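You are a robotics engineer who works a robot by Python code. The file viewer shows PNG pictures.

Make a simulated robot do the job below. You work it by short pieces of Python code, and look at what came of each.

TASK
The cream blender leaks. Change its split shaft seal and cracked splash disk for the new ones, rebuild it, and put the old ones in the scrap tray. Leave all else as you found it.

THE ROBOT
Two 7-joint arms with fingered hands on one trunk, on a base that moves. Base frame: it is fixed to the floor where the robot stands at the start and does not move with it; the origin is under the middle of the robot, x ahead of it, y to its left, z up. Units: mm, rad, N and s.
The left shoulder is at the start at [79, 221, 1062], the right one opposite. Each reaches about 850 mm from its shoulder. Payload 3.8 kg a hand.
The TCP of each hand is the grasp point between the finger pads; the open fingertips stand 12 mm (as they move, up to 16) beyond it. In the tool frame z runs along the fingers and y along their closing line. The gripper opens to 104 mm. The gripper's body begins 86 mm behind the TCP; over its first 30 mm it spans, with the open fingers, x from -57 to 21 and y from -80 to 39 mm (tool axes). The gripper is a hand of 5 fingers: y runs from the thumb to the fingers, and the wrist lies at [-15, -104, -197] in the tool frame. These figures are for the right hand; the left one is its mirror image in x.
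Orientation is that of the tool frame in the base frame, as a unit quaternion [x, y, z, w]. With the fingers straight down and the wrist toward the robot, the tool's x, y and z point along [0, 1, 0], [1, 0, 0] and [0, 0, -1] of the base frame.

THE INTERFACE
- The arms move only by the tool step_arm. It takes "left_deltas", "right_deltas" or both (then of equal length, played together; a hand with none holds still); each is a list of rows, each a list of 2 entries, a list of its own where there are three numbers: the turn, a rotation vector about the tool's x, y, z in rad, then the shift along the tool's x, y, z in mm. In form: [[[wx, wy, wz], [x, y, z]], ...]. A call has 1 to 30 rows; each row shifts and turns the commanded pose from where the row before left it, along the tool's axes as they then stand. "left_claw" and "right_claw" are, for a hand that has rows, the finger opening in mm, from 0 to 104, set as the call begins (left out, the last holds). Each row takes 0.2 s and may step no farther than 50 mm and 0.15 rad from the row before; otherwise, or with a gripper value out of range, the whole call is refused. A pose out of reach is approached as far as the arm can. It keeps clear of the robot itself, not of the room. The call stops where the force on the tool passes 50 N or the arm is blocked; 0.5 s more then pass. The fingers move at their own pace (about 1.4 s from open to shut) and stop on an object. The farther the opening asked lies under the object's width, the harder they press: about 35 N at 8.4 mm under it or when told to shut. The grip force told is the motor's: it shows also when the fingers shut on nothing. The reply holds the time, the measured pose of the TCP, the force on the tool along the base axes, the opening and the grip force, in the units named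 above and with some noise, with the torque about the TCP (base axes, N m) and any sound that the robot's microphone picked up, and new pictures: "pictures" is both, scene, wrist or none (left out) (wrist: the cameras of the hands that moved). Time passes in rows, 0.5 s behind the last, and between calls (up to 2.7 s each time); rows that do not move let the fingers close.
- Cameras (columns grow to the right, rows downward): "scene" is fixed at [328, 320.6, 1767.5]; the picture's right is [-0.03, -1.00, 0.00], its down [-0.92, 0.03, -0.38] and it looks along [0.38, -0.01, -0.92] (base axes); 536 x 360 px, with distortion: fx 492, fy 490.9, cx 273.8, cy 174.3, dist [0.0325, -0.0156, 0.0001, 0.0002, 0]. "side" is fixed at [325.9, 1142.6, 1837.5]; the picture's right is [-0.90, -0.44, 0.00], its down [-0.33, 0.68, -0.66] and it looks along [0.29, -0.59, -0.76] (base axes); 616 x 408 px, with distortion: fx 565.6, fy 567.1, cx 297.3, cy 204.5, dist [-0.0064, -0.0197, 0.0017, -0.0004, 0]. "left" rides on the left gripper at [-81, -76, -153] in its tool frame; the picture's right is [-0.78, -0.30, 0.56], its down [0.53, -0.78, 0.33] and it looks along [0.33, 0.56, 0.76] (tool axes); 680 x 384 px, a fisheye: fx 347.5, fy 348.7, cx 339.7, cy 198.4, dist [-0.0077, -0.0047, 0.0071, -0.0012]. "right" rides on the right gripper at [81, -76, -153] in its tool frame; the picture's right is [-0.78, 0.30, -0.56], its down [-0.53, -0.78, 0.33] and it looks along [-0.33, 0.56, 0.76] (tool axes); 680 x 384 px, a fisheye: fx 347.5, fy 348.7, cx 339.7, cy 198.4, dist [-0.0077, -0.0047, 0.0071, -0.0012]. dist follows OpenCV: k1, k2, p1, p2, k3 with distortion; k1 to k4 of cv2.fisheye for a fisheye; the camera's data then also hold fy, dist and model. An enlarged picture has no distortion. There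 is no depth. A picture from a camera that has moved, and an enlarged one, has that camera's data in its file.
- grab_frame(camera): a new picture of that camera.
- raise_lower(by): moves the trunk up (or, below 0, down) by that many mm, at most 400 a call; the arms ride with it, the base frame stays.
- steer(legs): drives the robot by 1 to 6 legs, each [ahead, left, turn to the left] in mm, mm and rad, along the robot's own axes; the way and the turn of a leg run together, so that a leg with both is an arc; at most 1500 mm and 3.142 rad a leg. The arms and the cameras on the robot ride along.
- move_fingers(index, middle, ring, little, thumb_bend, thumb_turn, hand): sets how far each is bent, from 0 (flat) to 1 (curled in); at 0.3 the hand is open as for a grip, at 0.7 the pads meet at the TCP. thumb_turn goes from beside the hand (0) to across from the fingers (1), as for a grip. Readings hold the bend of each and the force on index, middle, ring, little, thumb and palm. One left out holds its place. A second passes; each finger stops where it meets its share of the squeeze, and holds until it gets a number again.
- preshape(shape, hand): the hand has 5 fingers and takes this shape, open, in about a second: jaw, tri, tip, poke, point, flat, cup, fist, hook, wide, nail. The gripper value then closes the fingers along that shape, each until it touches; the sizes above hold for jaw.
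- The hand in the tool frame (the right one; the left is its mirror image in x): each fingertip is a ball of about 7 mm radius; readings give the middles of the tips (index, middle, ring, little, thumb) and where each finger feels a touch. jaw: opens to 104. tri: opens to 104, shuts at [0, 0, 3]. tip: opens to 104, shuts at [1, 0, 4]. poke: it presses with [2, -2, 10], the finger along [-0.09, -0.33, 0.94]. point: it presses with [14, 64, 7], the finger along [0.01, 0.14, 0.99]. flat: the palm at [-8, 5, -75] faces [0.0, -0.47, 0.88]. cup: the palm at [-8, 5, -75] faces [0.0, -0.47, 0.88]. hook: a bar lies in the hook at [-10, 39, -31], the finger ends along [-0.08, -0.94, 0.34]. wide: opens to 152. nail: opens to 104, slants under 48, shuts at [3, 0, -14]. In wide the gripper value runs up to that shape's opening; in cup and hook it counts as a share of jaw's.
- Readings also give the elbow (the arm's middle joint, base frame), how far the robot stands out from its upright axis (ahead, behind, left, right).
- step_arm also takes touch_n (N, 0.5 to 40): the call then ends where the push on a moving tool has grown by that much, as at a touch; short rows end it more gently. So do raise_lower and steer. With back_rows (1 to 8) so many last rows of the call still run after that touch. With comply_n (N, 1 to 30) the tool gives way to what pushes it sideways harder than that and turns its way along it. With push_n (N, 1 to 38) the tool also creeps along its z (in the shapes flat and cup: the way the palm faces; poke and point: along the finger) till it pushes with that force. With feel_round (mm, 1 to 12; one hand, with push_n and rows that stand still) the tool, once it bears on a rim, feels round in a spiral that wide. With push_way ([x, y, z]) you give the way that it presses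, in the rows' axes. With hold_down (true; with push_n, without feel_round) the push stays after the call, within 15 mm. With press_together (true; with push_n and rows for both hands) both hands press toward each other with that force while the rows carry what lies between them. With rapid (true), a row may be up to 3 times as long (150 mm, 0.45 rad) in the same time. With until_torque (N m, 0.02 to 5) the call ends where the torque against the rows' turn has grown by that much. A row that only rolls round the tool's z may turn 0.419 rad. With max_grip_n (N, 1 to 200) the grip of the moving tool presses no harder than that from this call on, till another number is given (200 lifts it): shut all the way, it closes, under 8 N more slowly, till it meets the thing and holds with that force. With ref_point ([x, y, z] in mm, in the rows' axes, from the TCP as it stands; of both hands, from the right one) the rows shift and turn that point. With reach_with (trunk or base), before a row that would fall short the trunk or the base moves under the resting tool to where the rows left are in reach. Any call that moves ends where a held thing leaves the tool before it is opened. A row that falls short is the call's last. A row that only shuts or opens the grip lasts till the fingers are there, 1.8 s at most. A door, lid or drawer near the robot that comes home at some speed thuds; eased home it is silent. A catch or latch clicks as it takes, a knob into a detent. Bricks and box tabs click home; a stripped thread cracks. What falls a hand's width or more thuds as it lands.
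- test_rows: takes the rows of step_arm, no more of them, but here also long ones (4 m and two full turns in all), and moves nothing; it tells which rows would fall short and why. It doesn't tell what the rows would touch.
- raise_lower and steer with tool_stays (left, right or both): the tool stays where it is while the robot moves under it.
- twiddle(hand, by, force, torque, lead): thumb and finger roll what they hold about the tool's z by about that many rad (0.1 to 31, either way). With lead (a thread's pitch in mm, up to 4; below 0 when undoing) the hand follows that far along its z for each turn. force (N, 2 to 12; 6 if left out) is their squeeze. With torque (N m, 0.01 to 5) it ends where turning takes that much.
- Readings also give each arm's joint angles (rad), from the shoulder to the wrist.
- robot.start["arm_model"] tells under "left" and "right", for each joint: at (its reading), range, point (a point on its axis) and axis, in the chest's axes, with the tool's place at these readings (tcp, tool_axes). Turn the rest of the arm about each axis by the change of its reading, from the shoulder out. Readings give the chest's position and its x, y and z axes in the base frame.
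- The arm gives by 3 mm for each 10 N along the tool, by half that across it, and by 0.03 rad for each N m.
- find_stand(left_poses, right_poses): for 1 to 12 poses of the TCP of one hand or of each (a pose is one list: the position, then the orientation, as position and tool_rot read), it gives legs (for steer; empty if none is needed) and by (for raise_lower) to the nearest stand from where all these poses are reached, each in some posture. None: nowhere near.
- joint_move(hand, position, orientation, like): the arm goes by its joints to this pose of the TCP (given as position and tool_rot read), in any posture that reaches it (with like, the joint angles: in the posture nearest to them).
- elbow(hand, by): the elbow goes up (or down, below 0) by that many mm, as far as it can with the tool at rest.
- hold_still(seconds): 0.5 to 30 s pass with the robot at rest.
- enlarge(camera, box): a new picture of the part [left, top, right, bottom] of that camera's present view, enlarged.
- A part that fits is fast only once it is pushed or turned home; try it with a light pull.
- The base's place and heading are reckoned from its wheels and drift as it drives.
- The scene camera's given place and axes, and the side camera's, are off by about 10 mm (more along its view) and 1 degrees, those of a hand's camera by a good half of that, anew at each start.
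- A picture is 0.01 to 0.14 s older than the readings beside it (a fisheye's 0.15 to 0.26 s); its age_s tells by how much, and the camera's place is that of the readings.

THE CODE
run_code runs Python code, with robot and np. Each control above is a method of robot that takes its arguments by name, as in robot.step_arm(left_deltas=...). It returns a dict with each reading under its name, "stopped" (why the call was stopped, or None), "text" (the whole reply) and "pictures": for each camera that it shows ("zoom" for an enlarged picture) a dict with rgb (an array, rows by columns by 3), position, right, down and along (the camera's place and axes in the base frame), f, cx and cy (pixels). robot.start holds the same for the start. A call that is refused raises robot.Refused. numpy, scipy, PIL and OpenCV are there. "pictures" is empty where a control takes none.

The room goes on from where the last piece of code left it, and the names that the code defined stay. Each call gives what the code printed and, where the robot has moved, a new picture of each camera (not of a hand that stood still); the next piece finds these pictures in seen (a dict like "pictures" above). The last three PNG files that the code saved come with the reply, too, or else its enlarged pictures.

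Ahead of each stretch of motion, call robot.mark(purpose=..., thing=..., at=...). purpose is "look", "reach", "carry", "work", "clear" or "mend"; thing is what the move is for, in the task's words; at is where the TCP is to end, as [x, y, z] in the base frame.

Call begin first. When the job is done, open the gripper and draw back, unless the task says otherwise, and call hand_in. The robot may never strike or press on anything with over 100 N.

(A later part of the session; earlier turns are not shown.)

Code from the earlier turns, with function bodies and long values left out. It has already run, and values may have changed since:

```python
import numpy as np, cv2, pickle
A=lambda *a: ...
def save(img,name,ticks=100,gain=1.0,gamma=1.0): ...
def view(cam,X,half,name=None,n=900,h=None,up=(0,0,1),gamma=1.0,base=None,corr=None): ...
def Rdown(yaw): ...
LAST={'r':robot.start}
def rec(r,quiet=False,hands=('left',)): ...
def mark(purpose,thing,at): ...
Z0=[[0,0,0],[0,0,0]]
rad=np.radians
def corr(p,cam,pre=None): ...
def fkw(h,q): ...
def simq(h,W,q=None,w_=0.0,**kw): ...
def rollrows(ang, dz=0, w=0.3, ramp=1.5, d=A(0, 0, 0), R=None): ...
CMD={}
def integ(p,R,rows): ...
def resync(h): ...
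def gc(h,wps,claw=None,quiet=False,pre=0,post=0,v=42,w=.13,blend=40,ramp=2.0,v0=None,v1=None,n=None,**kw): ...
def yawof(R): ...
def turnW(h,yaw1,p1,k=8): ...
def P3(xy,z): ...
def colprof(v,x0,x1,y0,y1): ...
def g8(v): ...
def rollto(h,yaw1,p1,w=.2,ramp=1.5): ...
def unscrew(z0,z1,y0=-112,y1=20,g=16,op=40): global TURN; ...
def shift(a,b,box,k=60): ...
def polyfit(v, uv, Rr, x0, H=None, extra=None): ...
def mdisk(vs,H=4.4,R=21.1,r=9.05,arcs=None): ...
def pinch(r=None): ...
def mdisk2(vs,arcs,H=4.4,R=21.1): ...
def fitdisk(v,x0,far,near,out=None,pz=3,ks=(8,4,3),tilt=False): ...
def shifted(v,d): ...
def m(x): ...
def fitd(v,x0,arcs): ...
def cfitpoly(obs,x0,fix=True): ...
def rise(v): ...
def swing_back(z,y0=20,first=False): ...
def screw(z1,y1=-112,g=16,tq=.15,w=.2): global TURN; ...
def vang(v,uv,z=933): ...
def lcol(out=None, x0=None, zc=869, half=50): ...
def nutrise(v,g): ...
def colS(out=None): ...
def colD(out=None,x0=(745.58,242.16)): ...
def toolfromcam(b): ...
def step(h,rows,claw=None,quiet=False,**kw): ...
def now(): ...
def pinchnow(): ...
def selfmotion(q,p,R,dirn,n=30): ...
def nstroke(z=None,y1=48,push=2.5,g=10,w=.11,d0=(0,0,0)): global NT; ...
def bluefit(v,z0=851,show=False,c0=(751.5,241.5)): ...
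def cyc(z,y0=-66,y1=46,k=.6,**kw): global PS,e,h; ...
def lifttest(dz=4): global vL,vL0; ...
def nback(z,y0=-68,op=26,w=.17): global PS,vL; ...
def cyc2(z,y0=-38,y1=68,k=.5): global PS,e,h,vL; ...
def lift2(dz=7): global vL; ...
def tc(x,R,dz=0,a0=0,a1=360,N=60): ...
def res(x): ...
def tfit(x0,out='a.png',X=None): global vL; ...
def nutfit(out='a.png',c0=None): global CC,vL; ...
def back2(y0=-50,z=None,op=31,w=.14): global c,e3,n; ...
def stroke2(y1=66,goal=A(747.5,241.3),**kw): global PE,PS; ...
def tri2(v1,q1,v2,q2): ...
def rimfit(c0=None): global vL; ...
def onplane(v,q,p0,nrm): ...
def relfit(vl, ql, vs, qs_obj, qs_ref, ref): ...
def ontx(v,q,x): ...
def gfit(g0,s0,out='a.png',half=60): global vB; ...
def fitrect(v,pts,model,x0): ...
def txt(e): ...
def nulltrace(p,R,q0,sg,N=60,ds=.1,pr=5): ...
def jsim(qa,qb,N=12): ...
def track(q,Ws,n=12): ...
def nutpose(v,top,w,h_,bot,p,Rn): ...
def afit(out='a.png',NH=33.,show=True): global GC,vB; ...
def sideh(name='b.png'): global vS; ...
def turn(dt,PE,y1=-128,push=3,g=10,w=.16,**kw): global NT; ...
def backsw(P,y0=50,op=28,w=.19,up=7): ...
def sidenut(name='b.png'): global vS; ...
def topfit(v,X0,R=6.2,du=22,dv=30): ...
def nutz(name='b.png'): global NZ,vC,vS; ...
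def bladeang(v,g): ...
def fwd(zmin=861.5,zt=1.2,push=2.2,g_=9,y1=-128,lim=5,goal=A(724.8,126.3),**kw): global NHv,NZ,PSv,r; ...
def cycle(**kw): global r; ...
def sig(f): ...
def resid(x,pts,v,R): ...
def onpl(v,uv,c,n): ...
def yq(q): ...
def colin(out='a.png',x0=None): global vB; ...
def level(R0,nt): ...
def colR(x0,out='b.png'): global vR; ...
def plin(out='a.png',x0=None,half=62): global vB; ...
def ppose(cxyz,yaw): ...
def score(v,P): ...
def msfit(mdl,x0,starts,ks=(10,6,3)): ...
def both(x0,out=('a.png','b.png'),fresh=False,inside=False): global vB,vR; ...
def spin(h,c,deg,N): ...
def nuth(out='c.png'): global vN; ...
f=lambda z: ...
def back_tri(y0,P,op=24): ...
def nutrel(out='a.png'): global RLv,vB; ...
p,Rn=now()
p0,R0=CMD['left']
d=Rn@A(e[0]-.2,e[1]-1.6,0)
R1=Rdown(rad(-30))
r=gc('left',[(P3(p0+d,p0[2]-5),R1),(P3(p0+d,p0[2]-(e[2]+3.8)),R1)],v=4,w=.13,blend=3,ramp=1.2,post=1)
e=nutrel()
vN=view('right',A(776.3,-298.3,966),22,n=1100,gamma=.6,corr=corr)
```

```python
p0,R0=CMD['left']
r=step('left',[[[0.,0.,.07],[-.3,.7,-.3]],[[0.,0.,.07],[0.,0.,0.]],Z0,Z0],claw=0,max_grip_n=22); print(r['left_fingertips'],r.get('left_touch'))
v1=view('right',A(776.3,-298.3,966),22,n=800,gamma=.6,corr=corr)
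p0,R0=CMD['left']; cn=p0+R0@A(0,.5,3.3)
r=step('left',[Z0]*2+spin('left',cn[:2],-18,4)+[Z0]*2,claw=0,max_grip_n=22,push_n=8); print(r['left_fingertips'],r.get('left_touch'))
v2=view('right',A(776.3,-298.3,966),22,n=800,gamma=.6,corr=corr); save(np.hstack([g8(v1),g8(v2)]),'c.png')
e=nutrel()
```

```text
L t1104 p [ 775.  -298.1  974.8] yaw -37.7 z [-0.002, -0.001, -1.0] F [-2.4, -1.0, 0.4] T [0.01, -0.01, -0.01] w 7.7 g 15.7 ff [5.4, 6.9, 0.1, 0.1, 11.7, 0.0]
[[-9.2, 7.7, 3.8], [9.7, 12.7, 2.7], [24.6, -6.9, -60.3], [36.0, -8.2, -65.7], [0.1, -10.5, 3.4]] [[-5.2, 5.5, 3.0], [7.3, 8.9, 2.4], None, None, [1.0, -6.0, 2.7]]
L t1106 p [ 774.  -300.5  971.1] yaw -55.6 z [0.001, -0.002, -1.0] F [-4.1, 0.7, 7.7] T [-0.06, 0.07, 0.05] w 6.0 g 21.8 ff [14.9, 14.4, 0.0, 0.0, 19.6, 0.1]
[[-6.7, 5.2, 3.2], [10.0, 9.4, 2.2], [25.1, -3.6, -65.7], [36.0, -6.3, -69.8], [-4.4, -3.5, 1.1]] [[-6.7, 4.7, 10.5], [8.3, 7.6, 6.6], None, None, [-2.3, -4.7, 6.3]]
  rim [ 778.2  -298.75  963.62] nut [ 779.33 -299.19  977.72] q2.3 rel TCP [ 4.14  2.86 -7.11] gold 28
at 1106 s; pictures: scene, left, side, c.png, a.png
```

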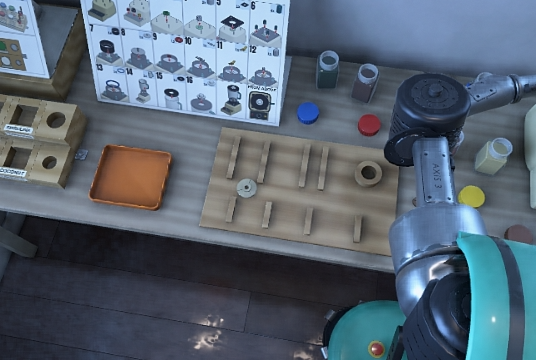

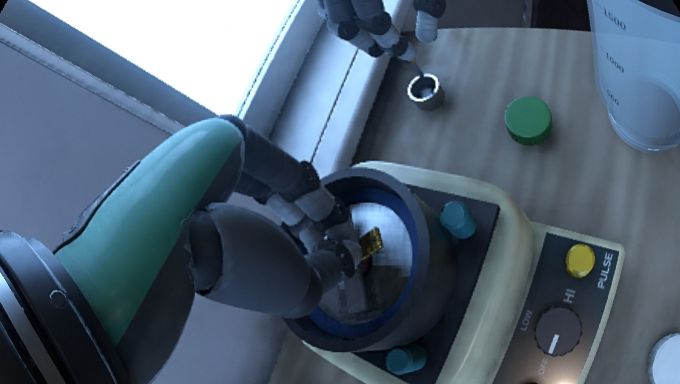

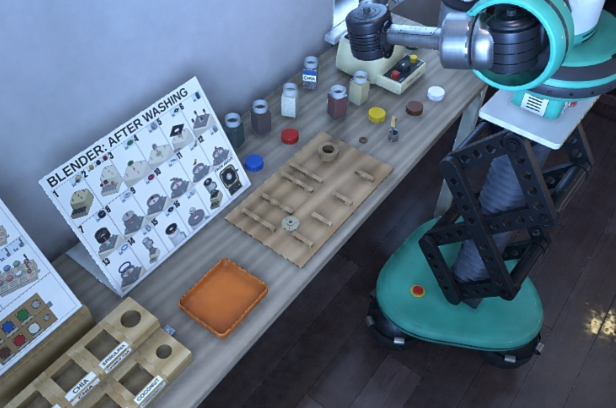

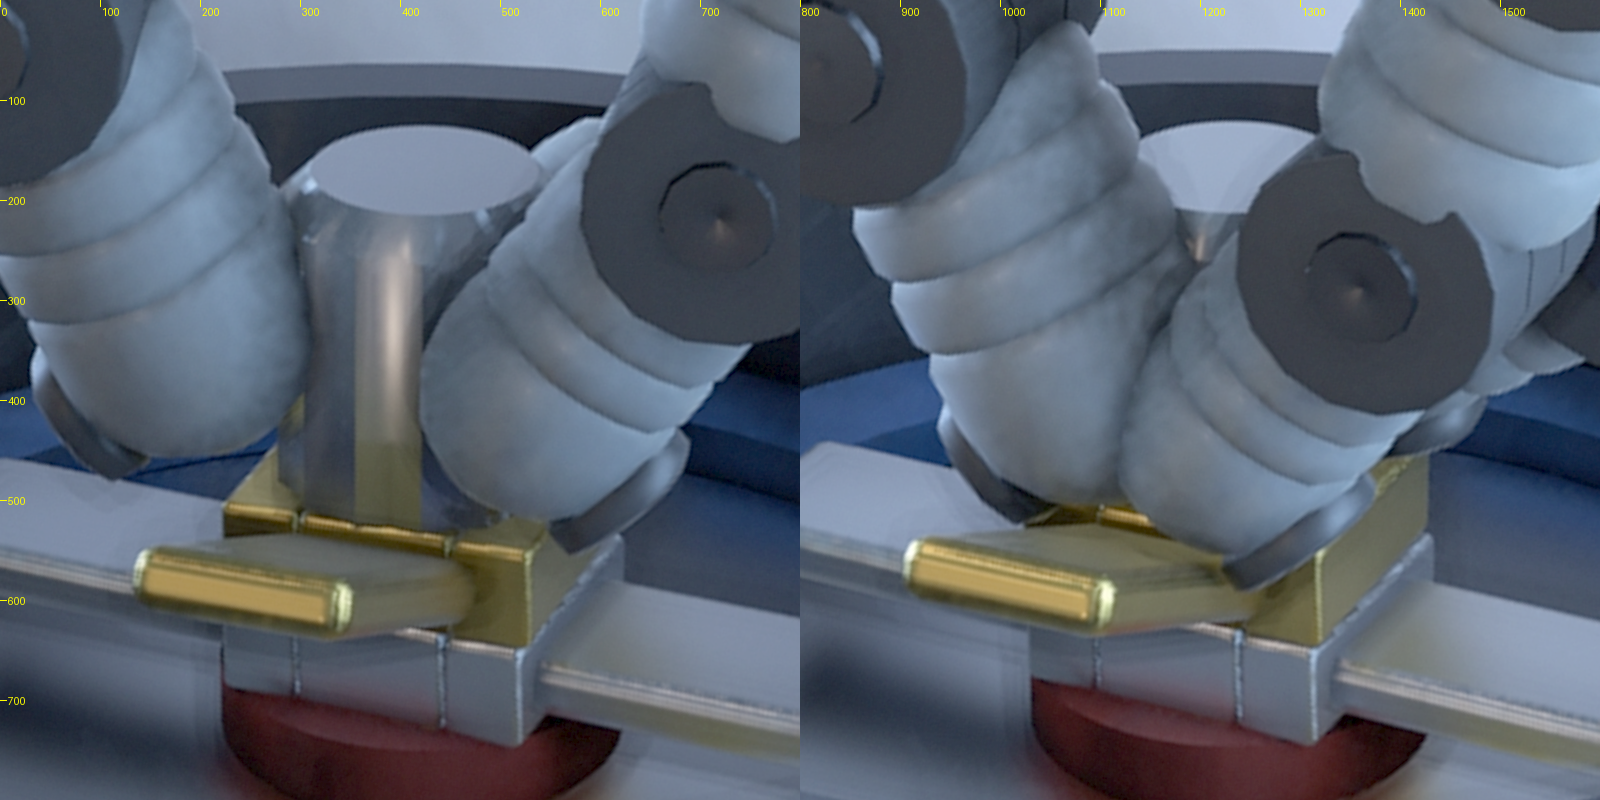

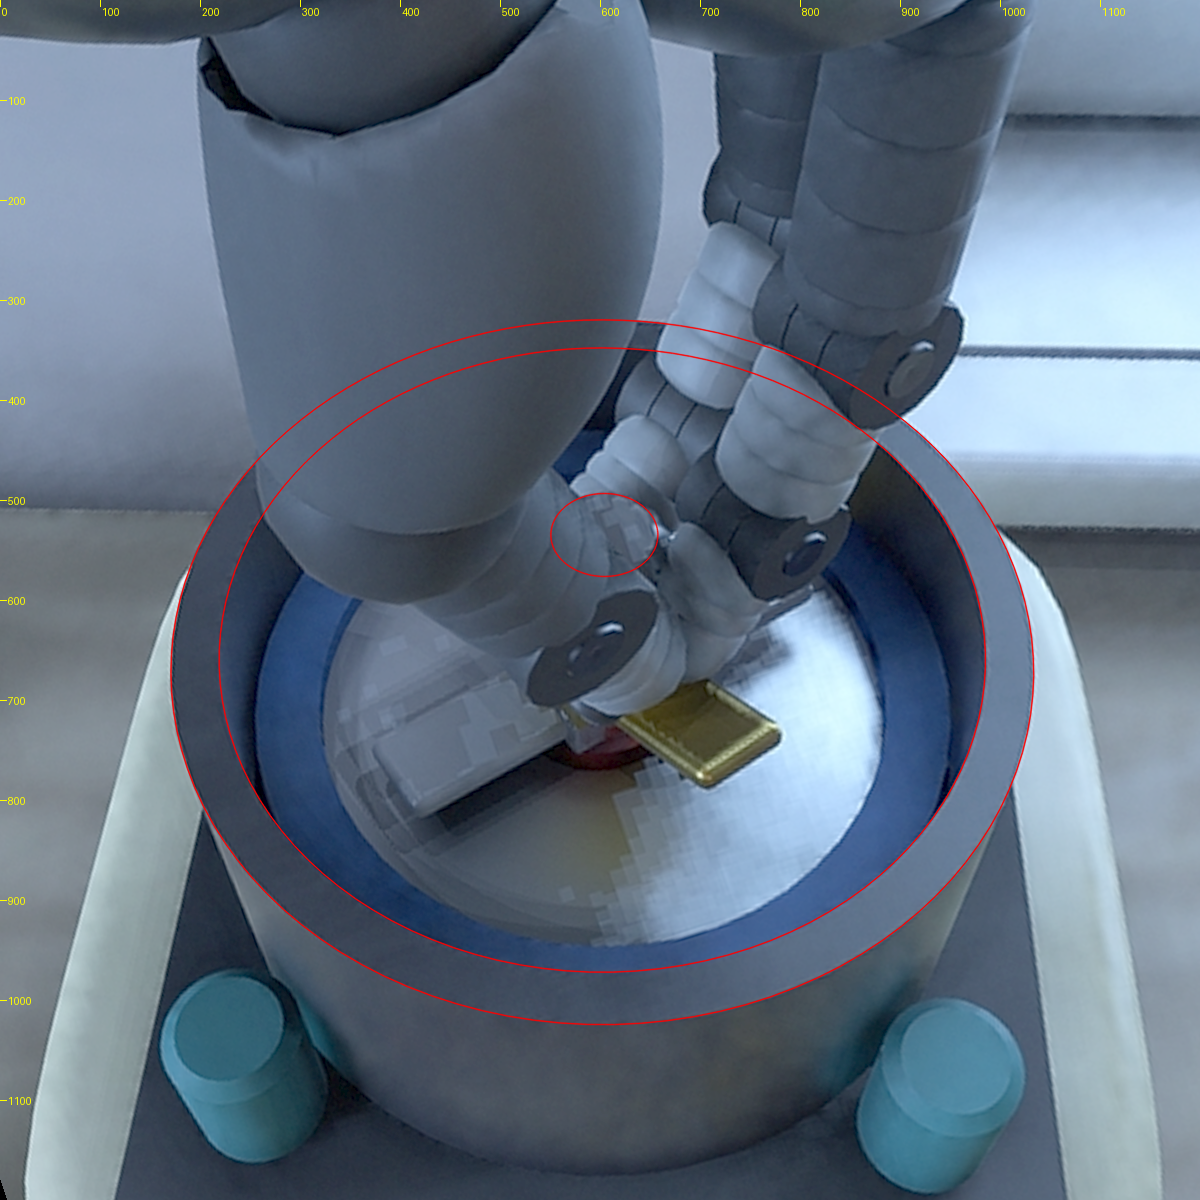

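```python
p0,R0=CMD['left']; print(p0)
r=step('left',[[[0.,0.,0.],[0.,0.,-2.]],Z0,[[0.,0.,0.],[0.,0.,-3.]],[[0.,0.,0.],[0.,0.,-4.]]],claw=24); print(r['left_fingertips'],r.get('left_touch'))
v3=view('right',A(776.8,-298.,966),22,n=1100,gamma=.6,corr=corr); save(g8(v3),'c.png')
e=nutrel()
```

```text
[ 776.97 -299.93  968.92]
L t1108 p [ 775.9 -298.8  973.9] yaw -55.7 z [0.0, 0.0, -1.0] F [0.2, -0.2, 0.0] T [0.01, -0.06, 0.0] w 23.4 g 0.0 ff [0.1, 0.1, 0.0, 0.0, 0.1, 0.0]
[[-8.3, 19.2, 4.3], [8.4, 19.5, 4.2], [25.1, -6.4, -54.7], [35.7, -8.1, -61.9], [0.2, -20.4, 2.6]] None
  rim [ 777.26 -297.95  963.58] nut [ 778.26 -298.14  977.68] q3.4 rel TCP [ 1.85  1.86 -4.07] gold 29
at 1108 s; pictures: scene, left, side, c.png, a.png
```

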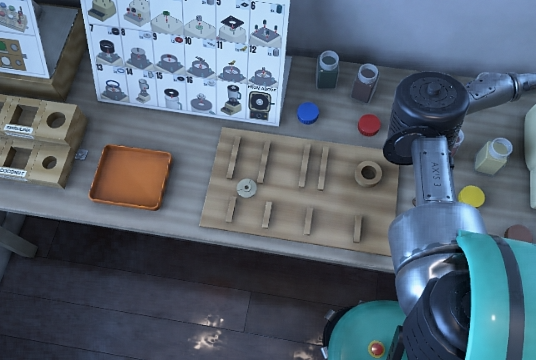

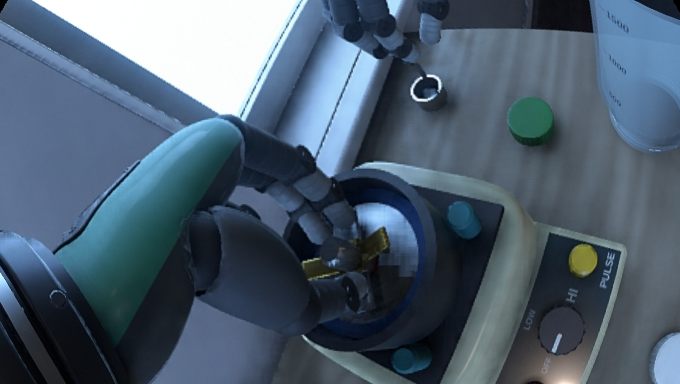

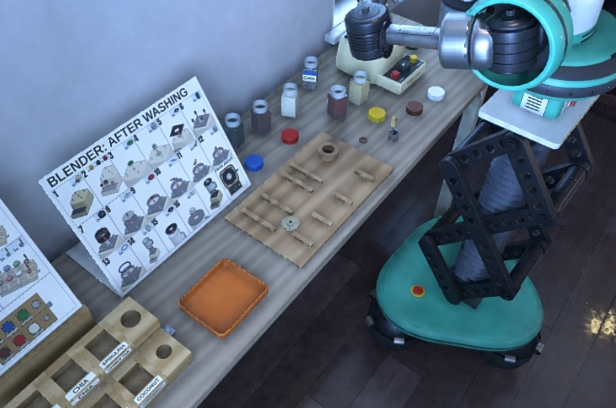

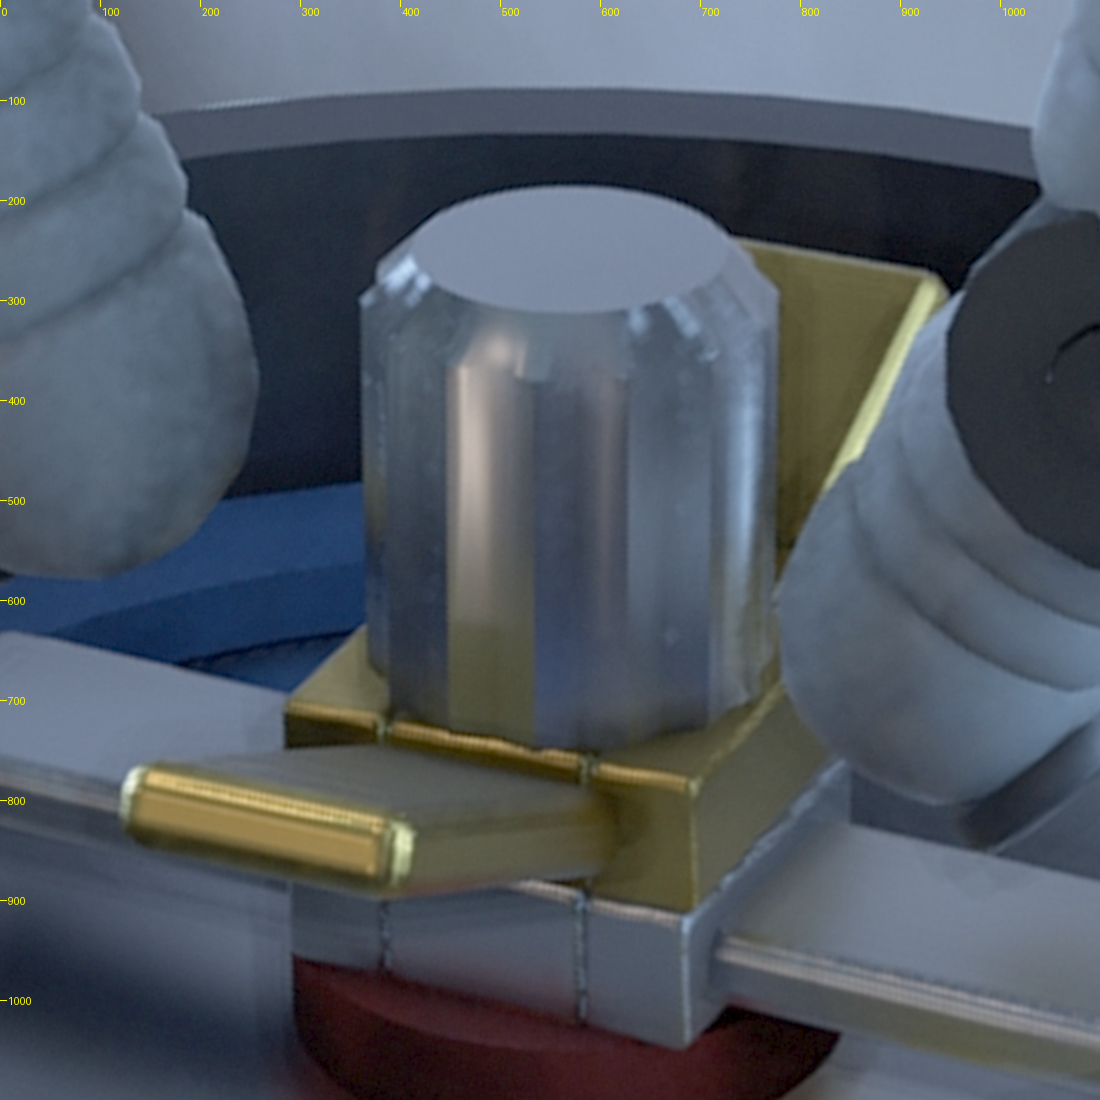

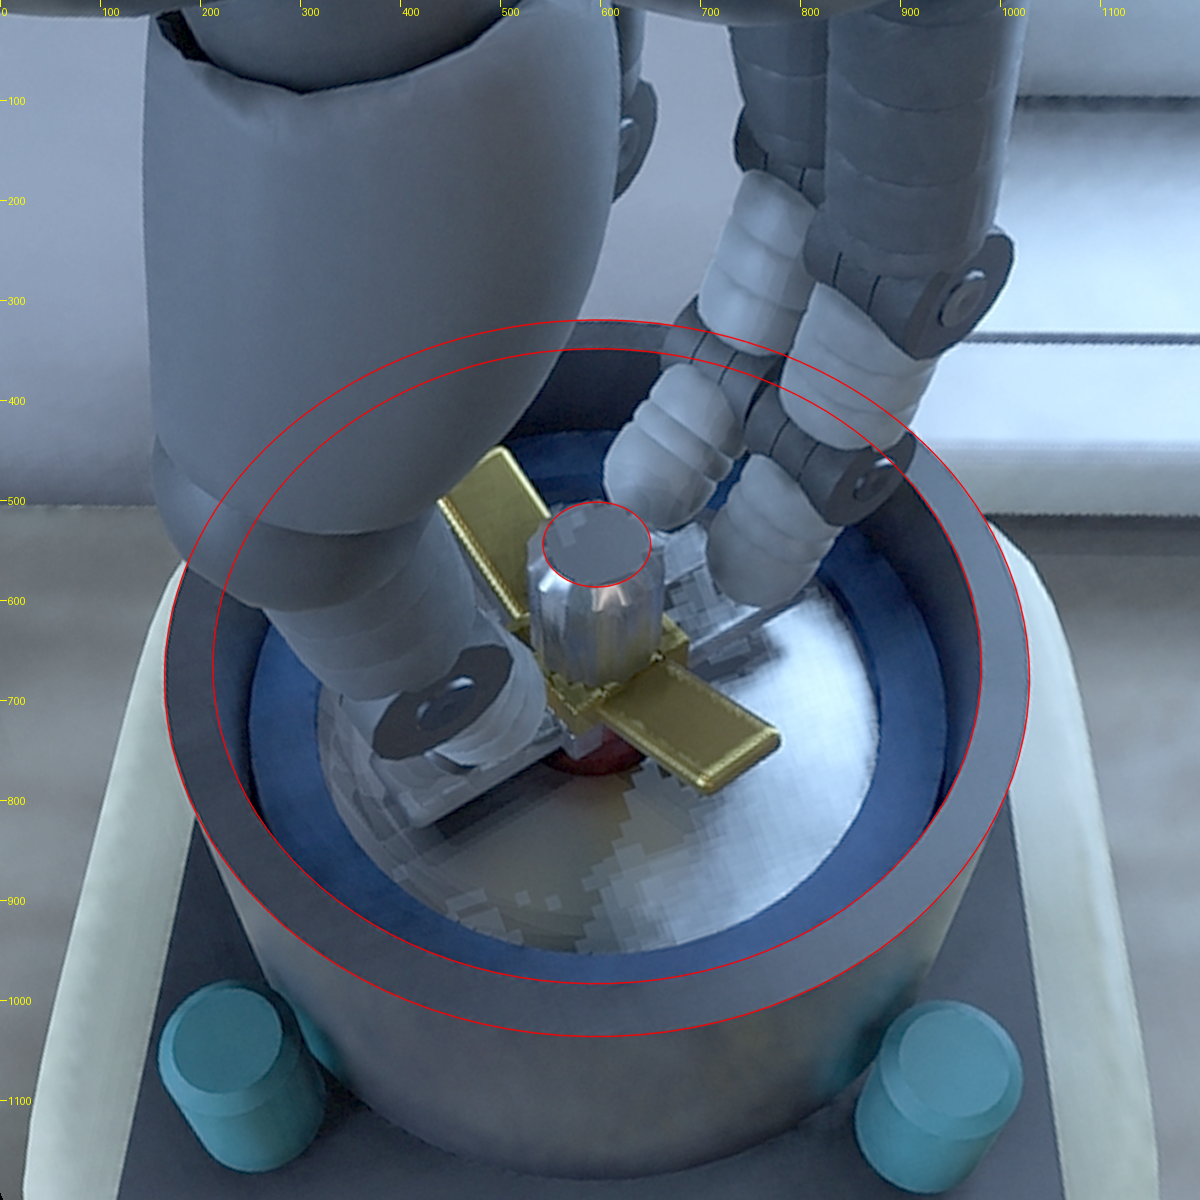

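```python
p,Rn=now(); p0,R0=CMD['left']; d=Rn@A(e[0]+.1,e[1]-1.4,0); P=p0+d
r=gc('left',[(P+A(0,0,3),Rdown(rad(-22))),(P+A(0,0,1),Rdown(rad(-33)))],v=4,w=.14,blend=.5,ramp=1,post=1); print(r['left_fingertips'],r.get('left_touch'))
e=nutrel()
```

```text
L t1110 p [ 777.  -297.8  976.5] yaw -33.0 z [0.001, -0.002, -1.0] F [0.5, 0.0, -0.4] T [0.02, -0.02, 0.01] w 23.4 g 0.2 ff [0.0, 0.0, 0.0, 0.0, 0.0, 0.1]
[[-8.3, 19.2, 4.3], [8.4, 19.5, 4.2], [25.1, -6.4, -54.7], [35.7, -8.1, -61.9], [0.2, -20.4, 2.6]] None
  rim [ 776.6  -298.3   963.51] nut [ 777.43 -298.01  977.61] q3.6 rel TCP [-0.09  0.73 -2.3 ] gold 26
at 1110 s; pictures: scene, left, side, a.png
```

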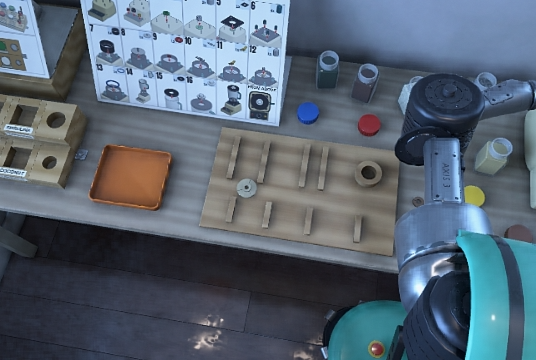

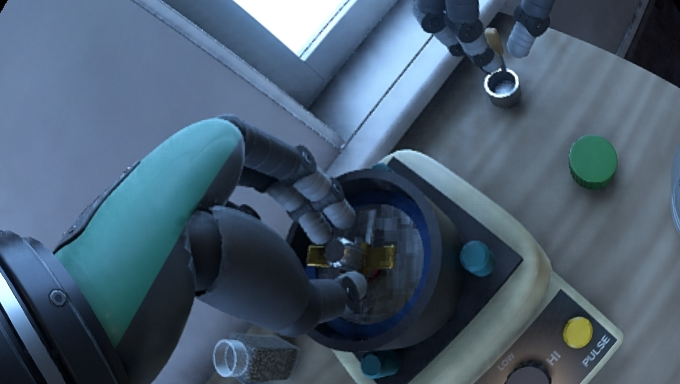

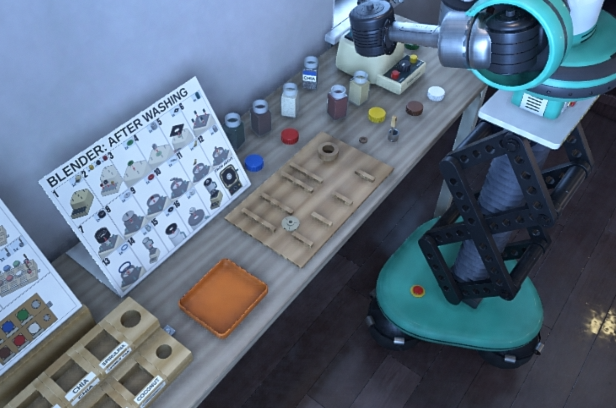

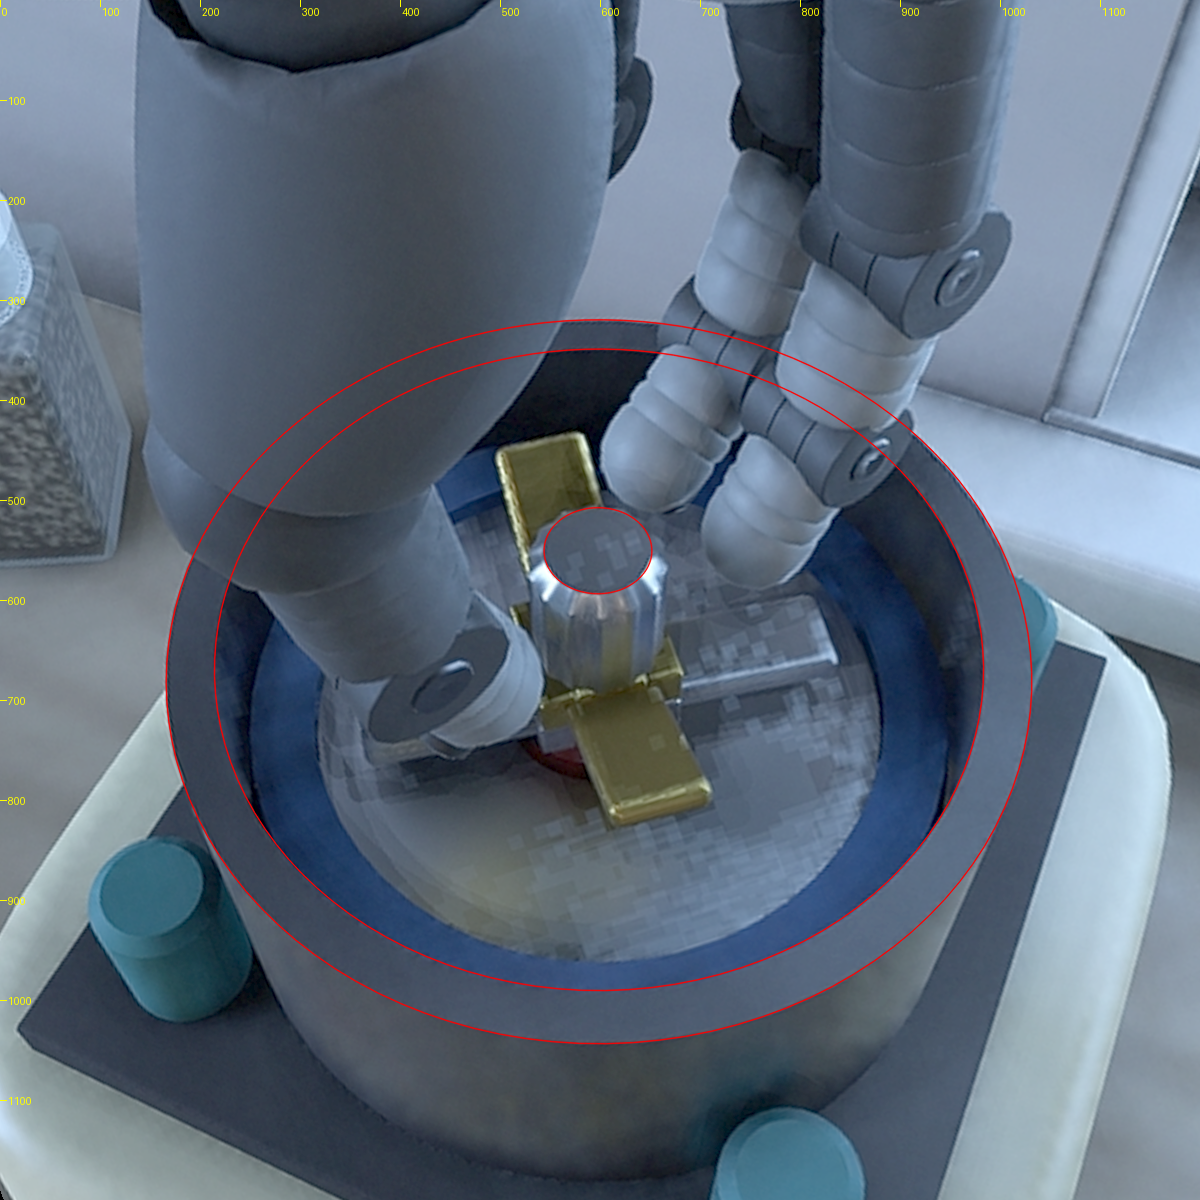

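```python
r=step('left',[[[0.,0.,0.],[0.,-.4,1.4]],Z0,Z0,Z0],claw=0,max_grip_n=17); print(r['left_fingertips'],r.get('left_touch'))
v1=view('right',A(776.8,-298.,966),22,n=800,gamma=.6,corr=corr)
p0,R0=CMD['left']; cn=p0+R0@A(0,0,3.3)
r=step('left',[Z0]+spin('left',cn[:2],-24,4)+[Z0]*2,push_n=5); print(r['left_fingertips'],r.get('left_touch'))
v2=view('right',A(776.8,-298.,966),22,n=800,gamma=.6,corr=corr); save(np.hstack([g8(v1),g8(v2)]),'c.png')
e=nutrel()
```

```text
L t1111 p [ 776.8 -298.8  975.1] yaw -33.0 z [0.004, -0.003, -1.0] F [-0.6, -2.5, 0.9] T [-0.08, -0.13, -0.04] w 7.7 g 17.0 ff [5.1, 7.4, 0.0, 0.0, 11.3, 0.1]
[[-7.8, 4.9, 3.3], [9.4, 10.5, 4.0], [25.1, -7.1, -59.8], [34.2, -7.9, -66.5], [-2.8, -5.9, 0.8]] [[-3.9, 5.6, 10.3], [4.8, 9.2, 10.4], None, None, [-2.1, -4.0, 0.8]]
L t1113 p [ 776.5 -298.   972.2] yaw -56.9 z [0.004, -0.001, -1.0] F [-1.4, -1.6, 3.3] T [-0.01, -0.07, -0.01] w 5.4 g 16.9 ff [7.9, 11.6, 0.1, 0.1, 13.4, 0.0]
[[-7.8, 4.9, 3.3], [9.4, 9.1, 3.3], [25.7, -3.4, -65.7], [35.4, -6.2, -70.2], [-6.8, -6.1, 0.2]] [[-5.8, 6.0, 8.9], [6.0, 6.8, 9.4], None, None, [-3.6, -6.1, 5.1]]
  rim [ 778.11 -298.71  964.32] nut [ 778.85 -298.05  978.42] q2.2 rel TCP [ 1.51  2.08 -5.9 ] gold 40
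at 1113 s; pictures: scene, left, side, c.png, a.png
```

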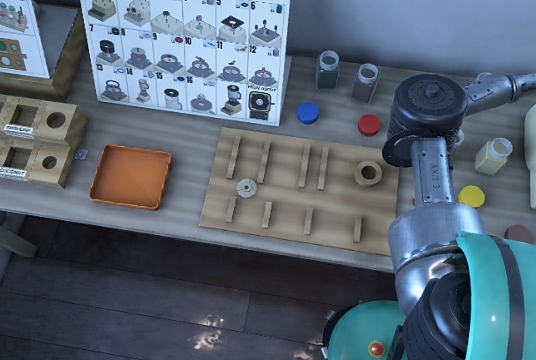

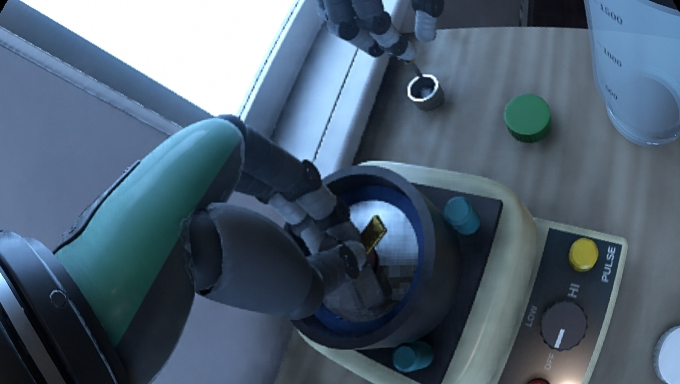

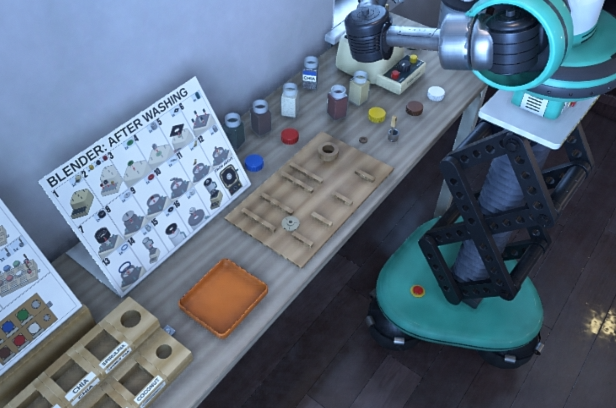

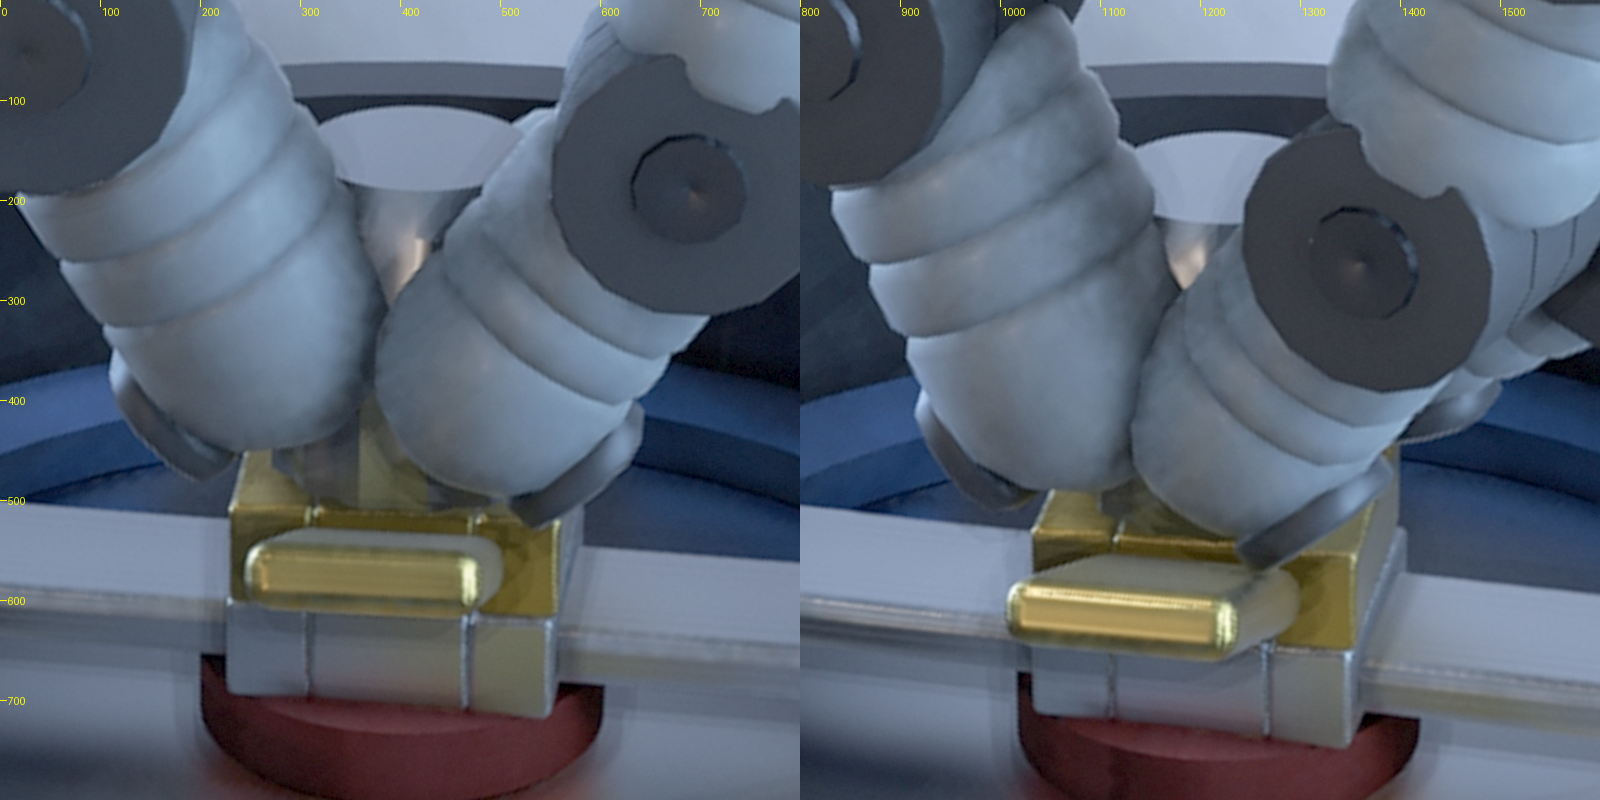

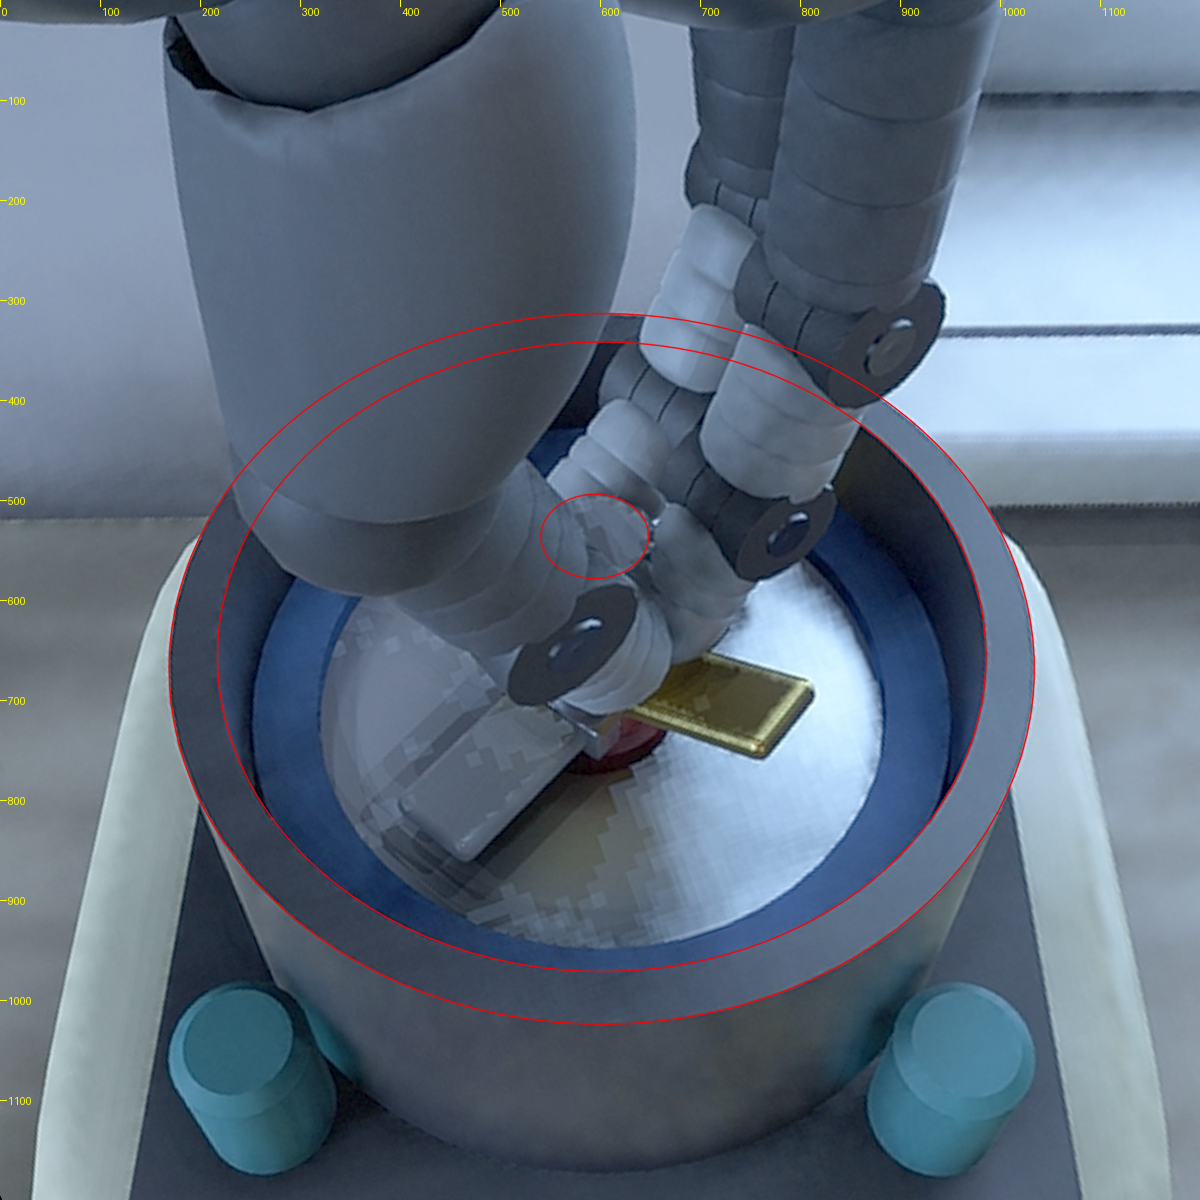

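```python
p0,R0=CMD['left']; print(p0)
r=step('left',[[[0.,0.,0.],[0.,0.,-2.]],Z0],claw=26,quiet=True)
p0,R0=CMD['left']
r=gc('left',[(A(777,-298.5,985),Rdown(rad(-50))),(A(777,-298.5,994),Rdown(rad(16)))],v=7,w=.145,blend=4,ramp=1.2)
r=rec(robot.preshape(shape='tip',hand='left'))
e=nutrel()
v3=view('right',A(776.8,-298.,966),22,n=1100,gamma=.6,corr=corr); save(g8(v3),'c.png')
```

```text
[ 778.5  -298.99  971.32]
L t1117 p [ 776.3 -296.6  992.6] yaw 16.1 z [0.002, -0.004, -1.0] F [-0.1, -0.6, 0.0] T [0.01, 0.01, -0.02] w 27.3 g 0.1 ff [0.1, 0.1, 0.0, 0.0, 0.0, 0.0]
L t1118 p [ 776.1 -296.6  992.7] yaw 16.1 z [0.002, -0.004, -1.0] F [0.3, -0.7, -0.5] T [-0.02, -0.04, 0.02] w 94.8 g 0.1 ff [0.0, 0.1, 0.1, 0.0, 0.0, 0.1]
  rim [ 777.06 -297.56  964.06] nut [ 778.08 -297.19  978.16] q3.0 rel TCP [-1.91  2.64 13.98] gold 41
at 1123 s; pictures: scene, left, side, a.png, c.png
```

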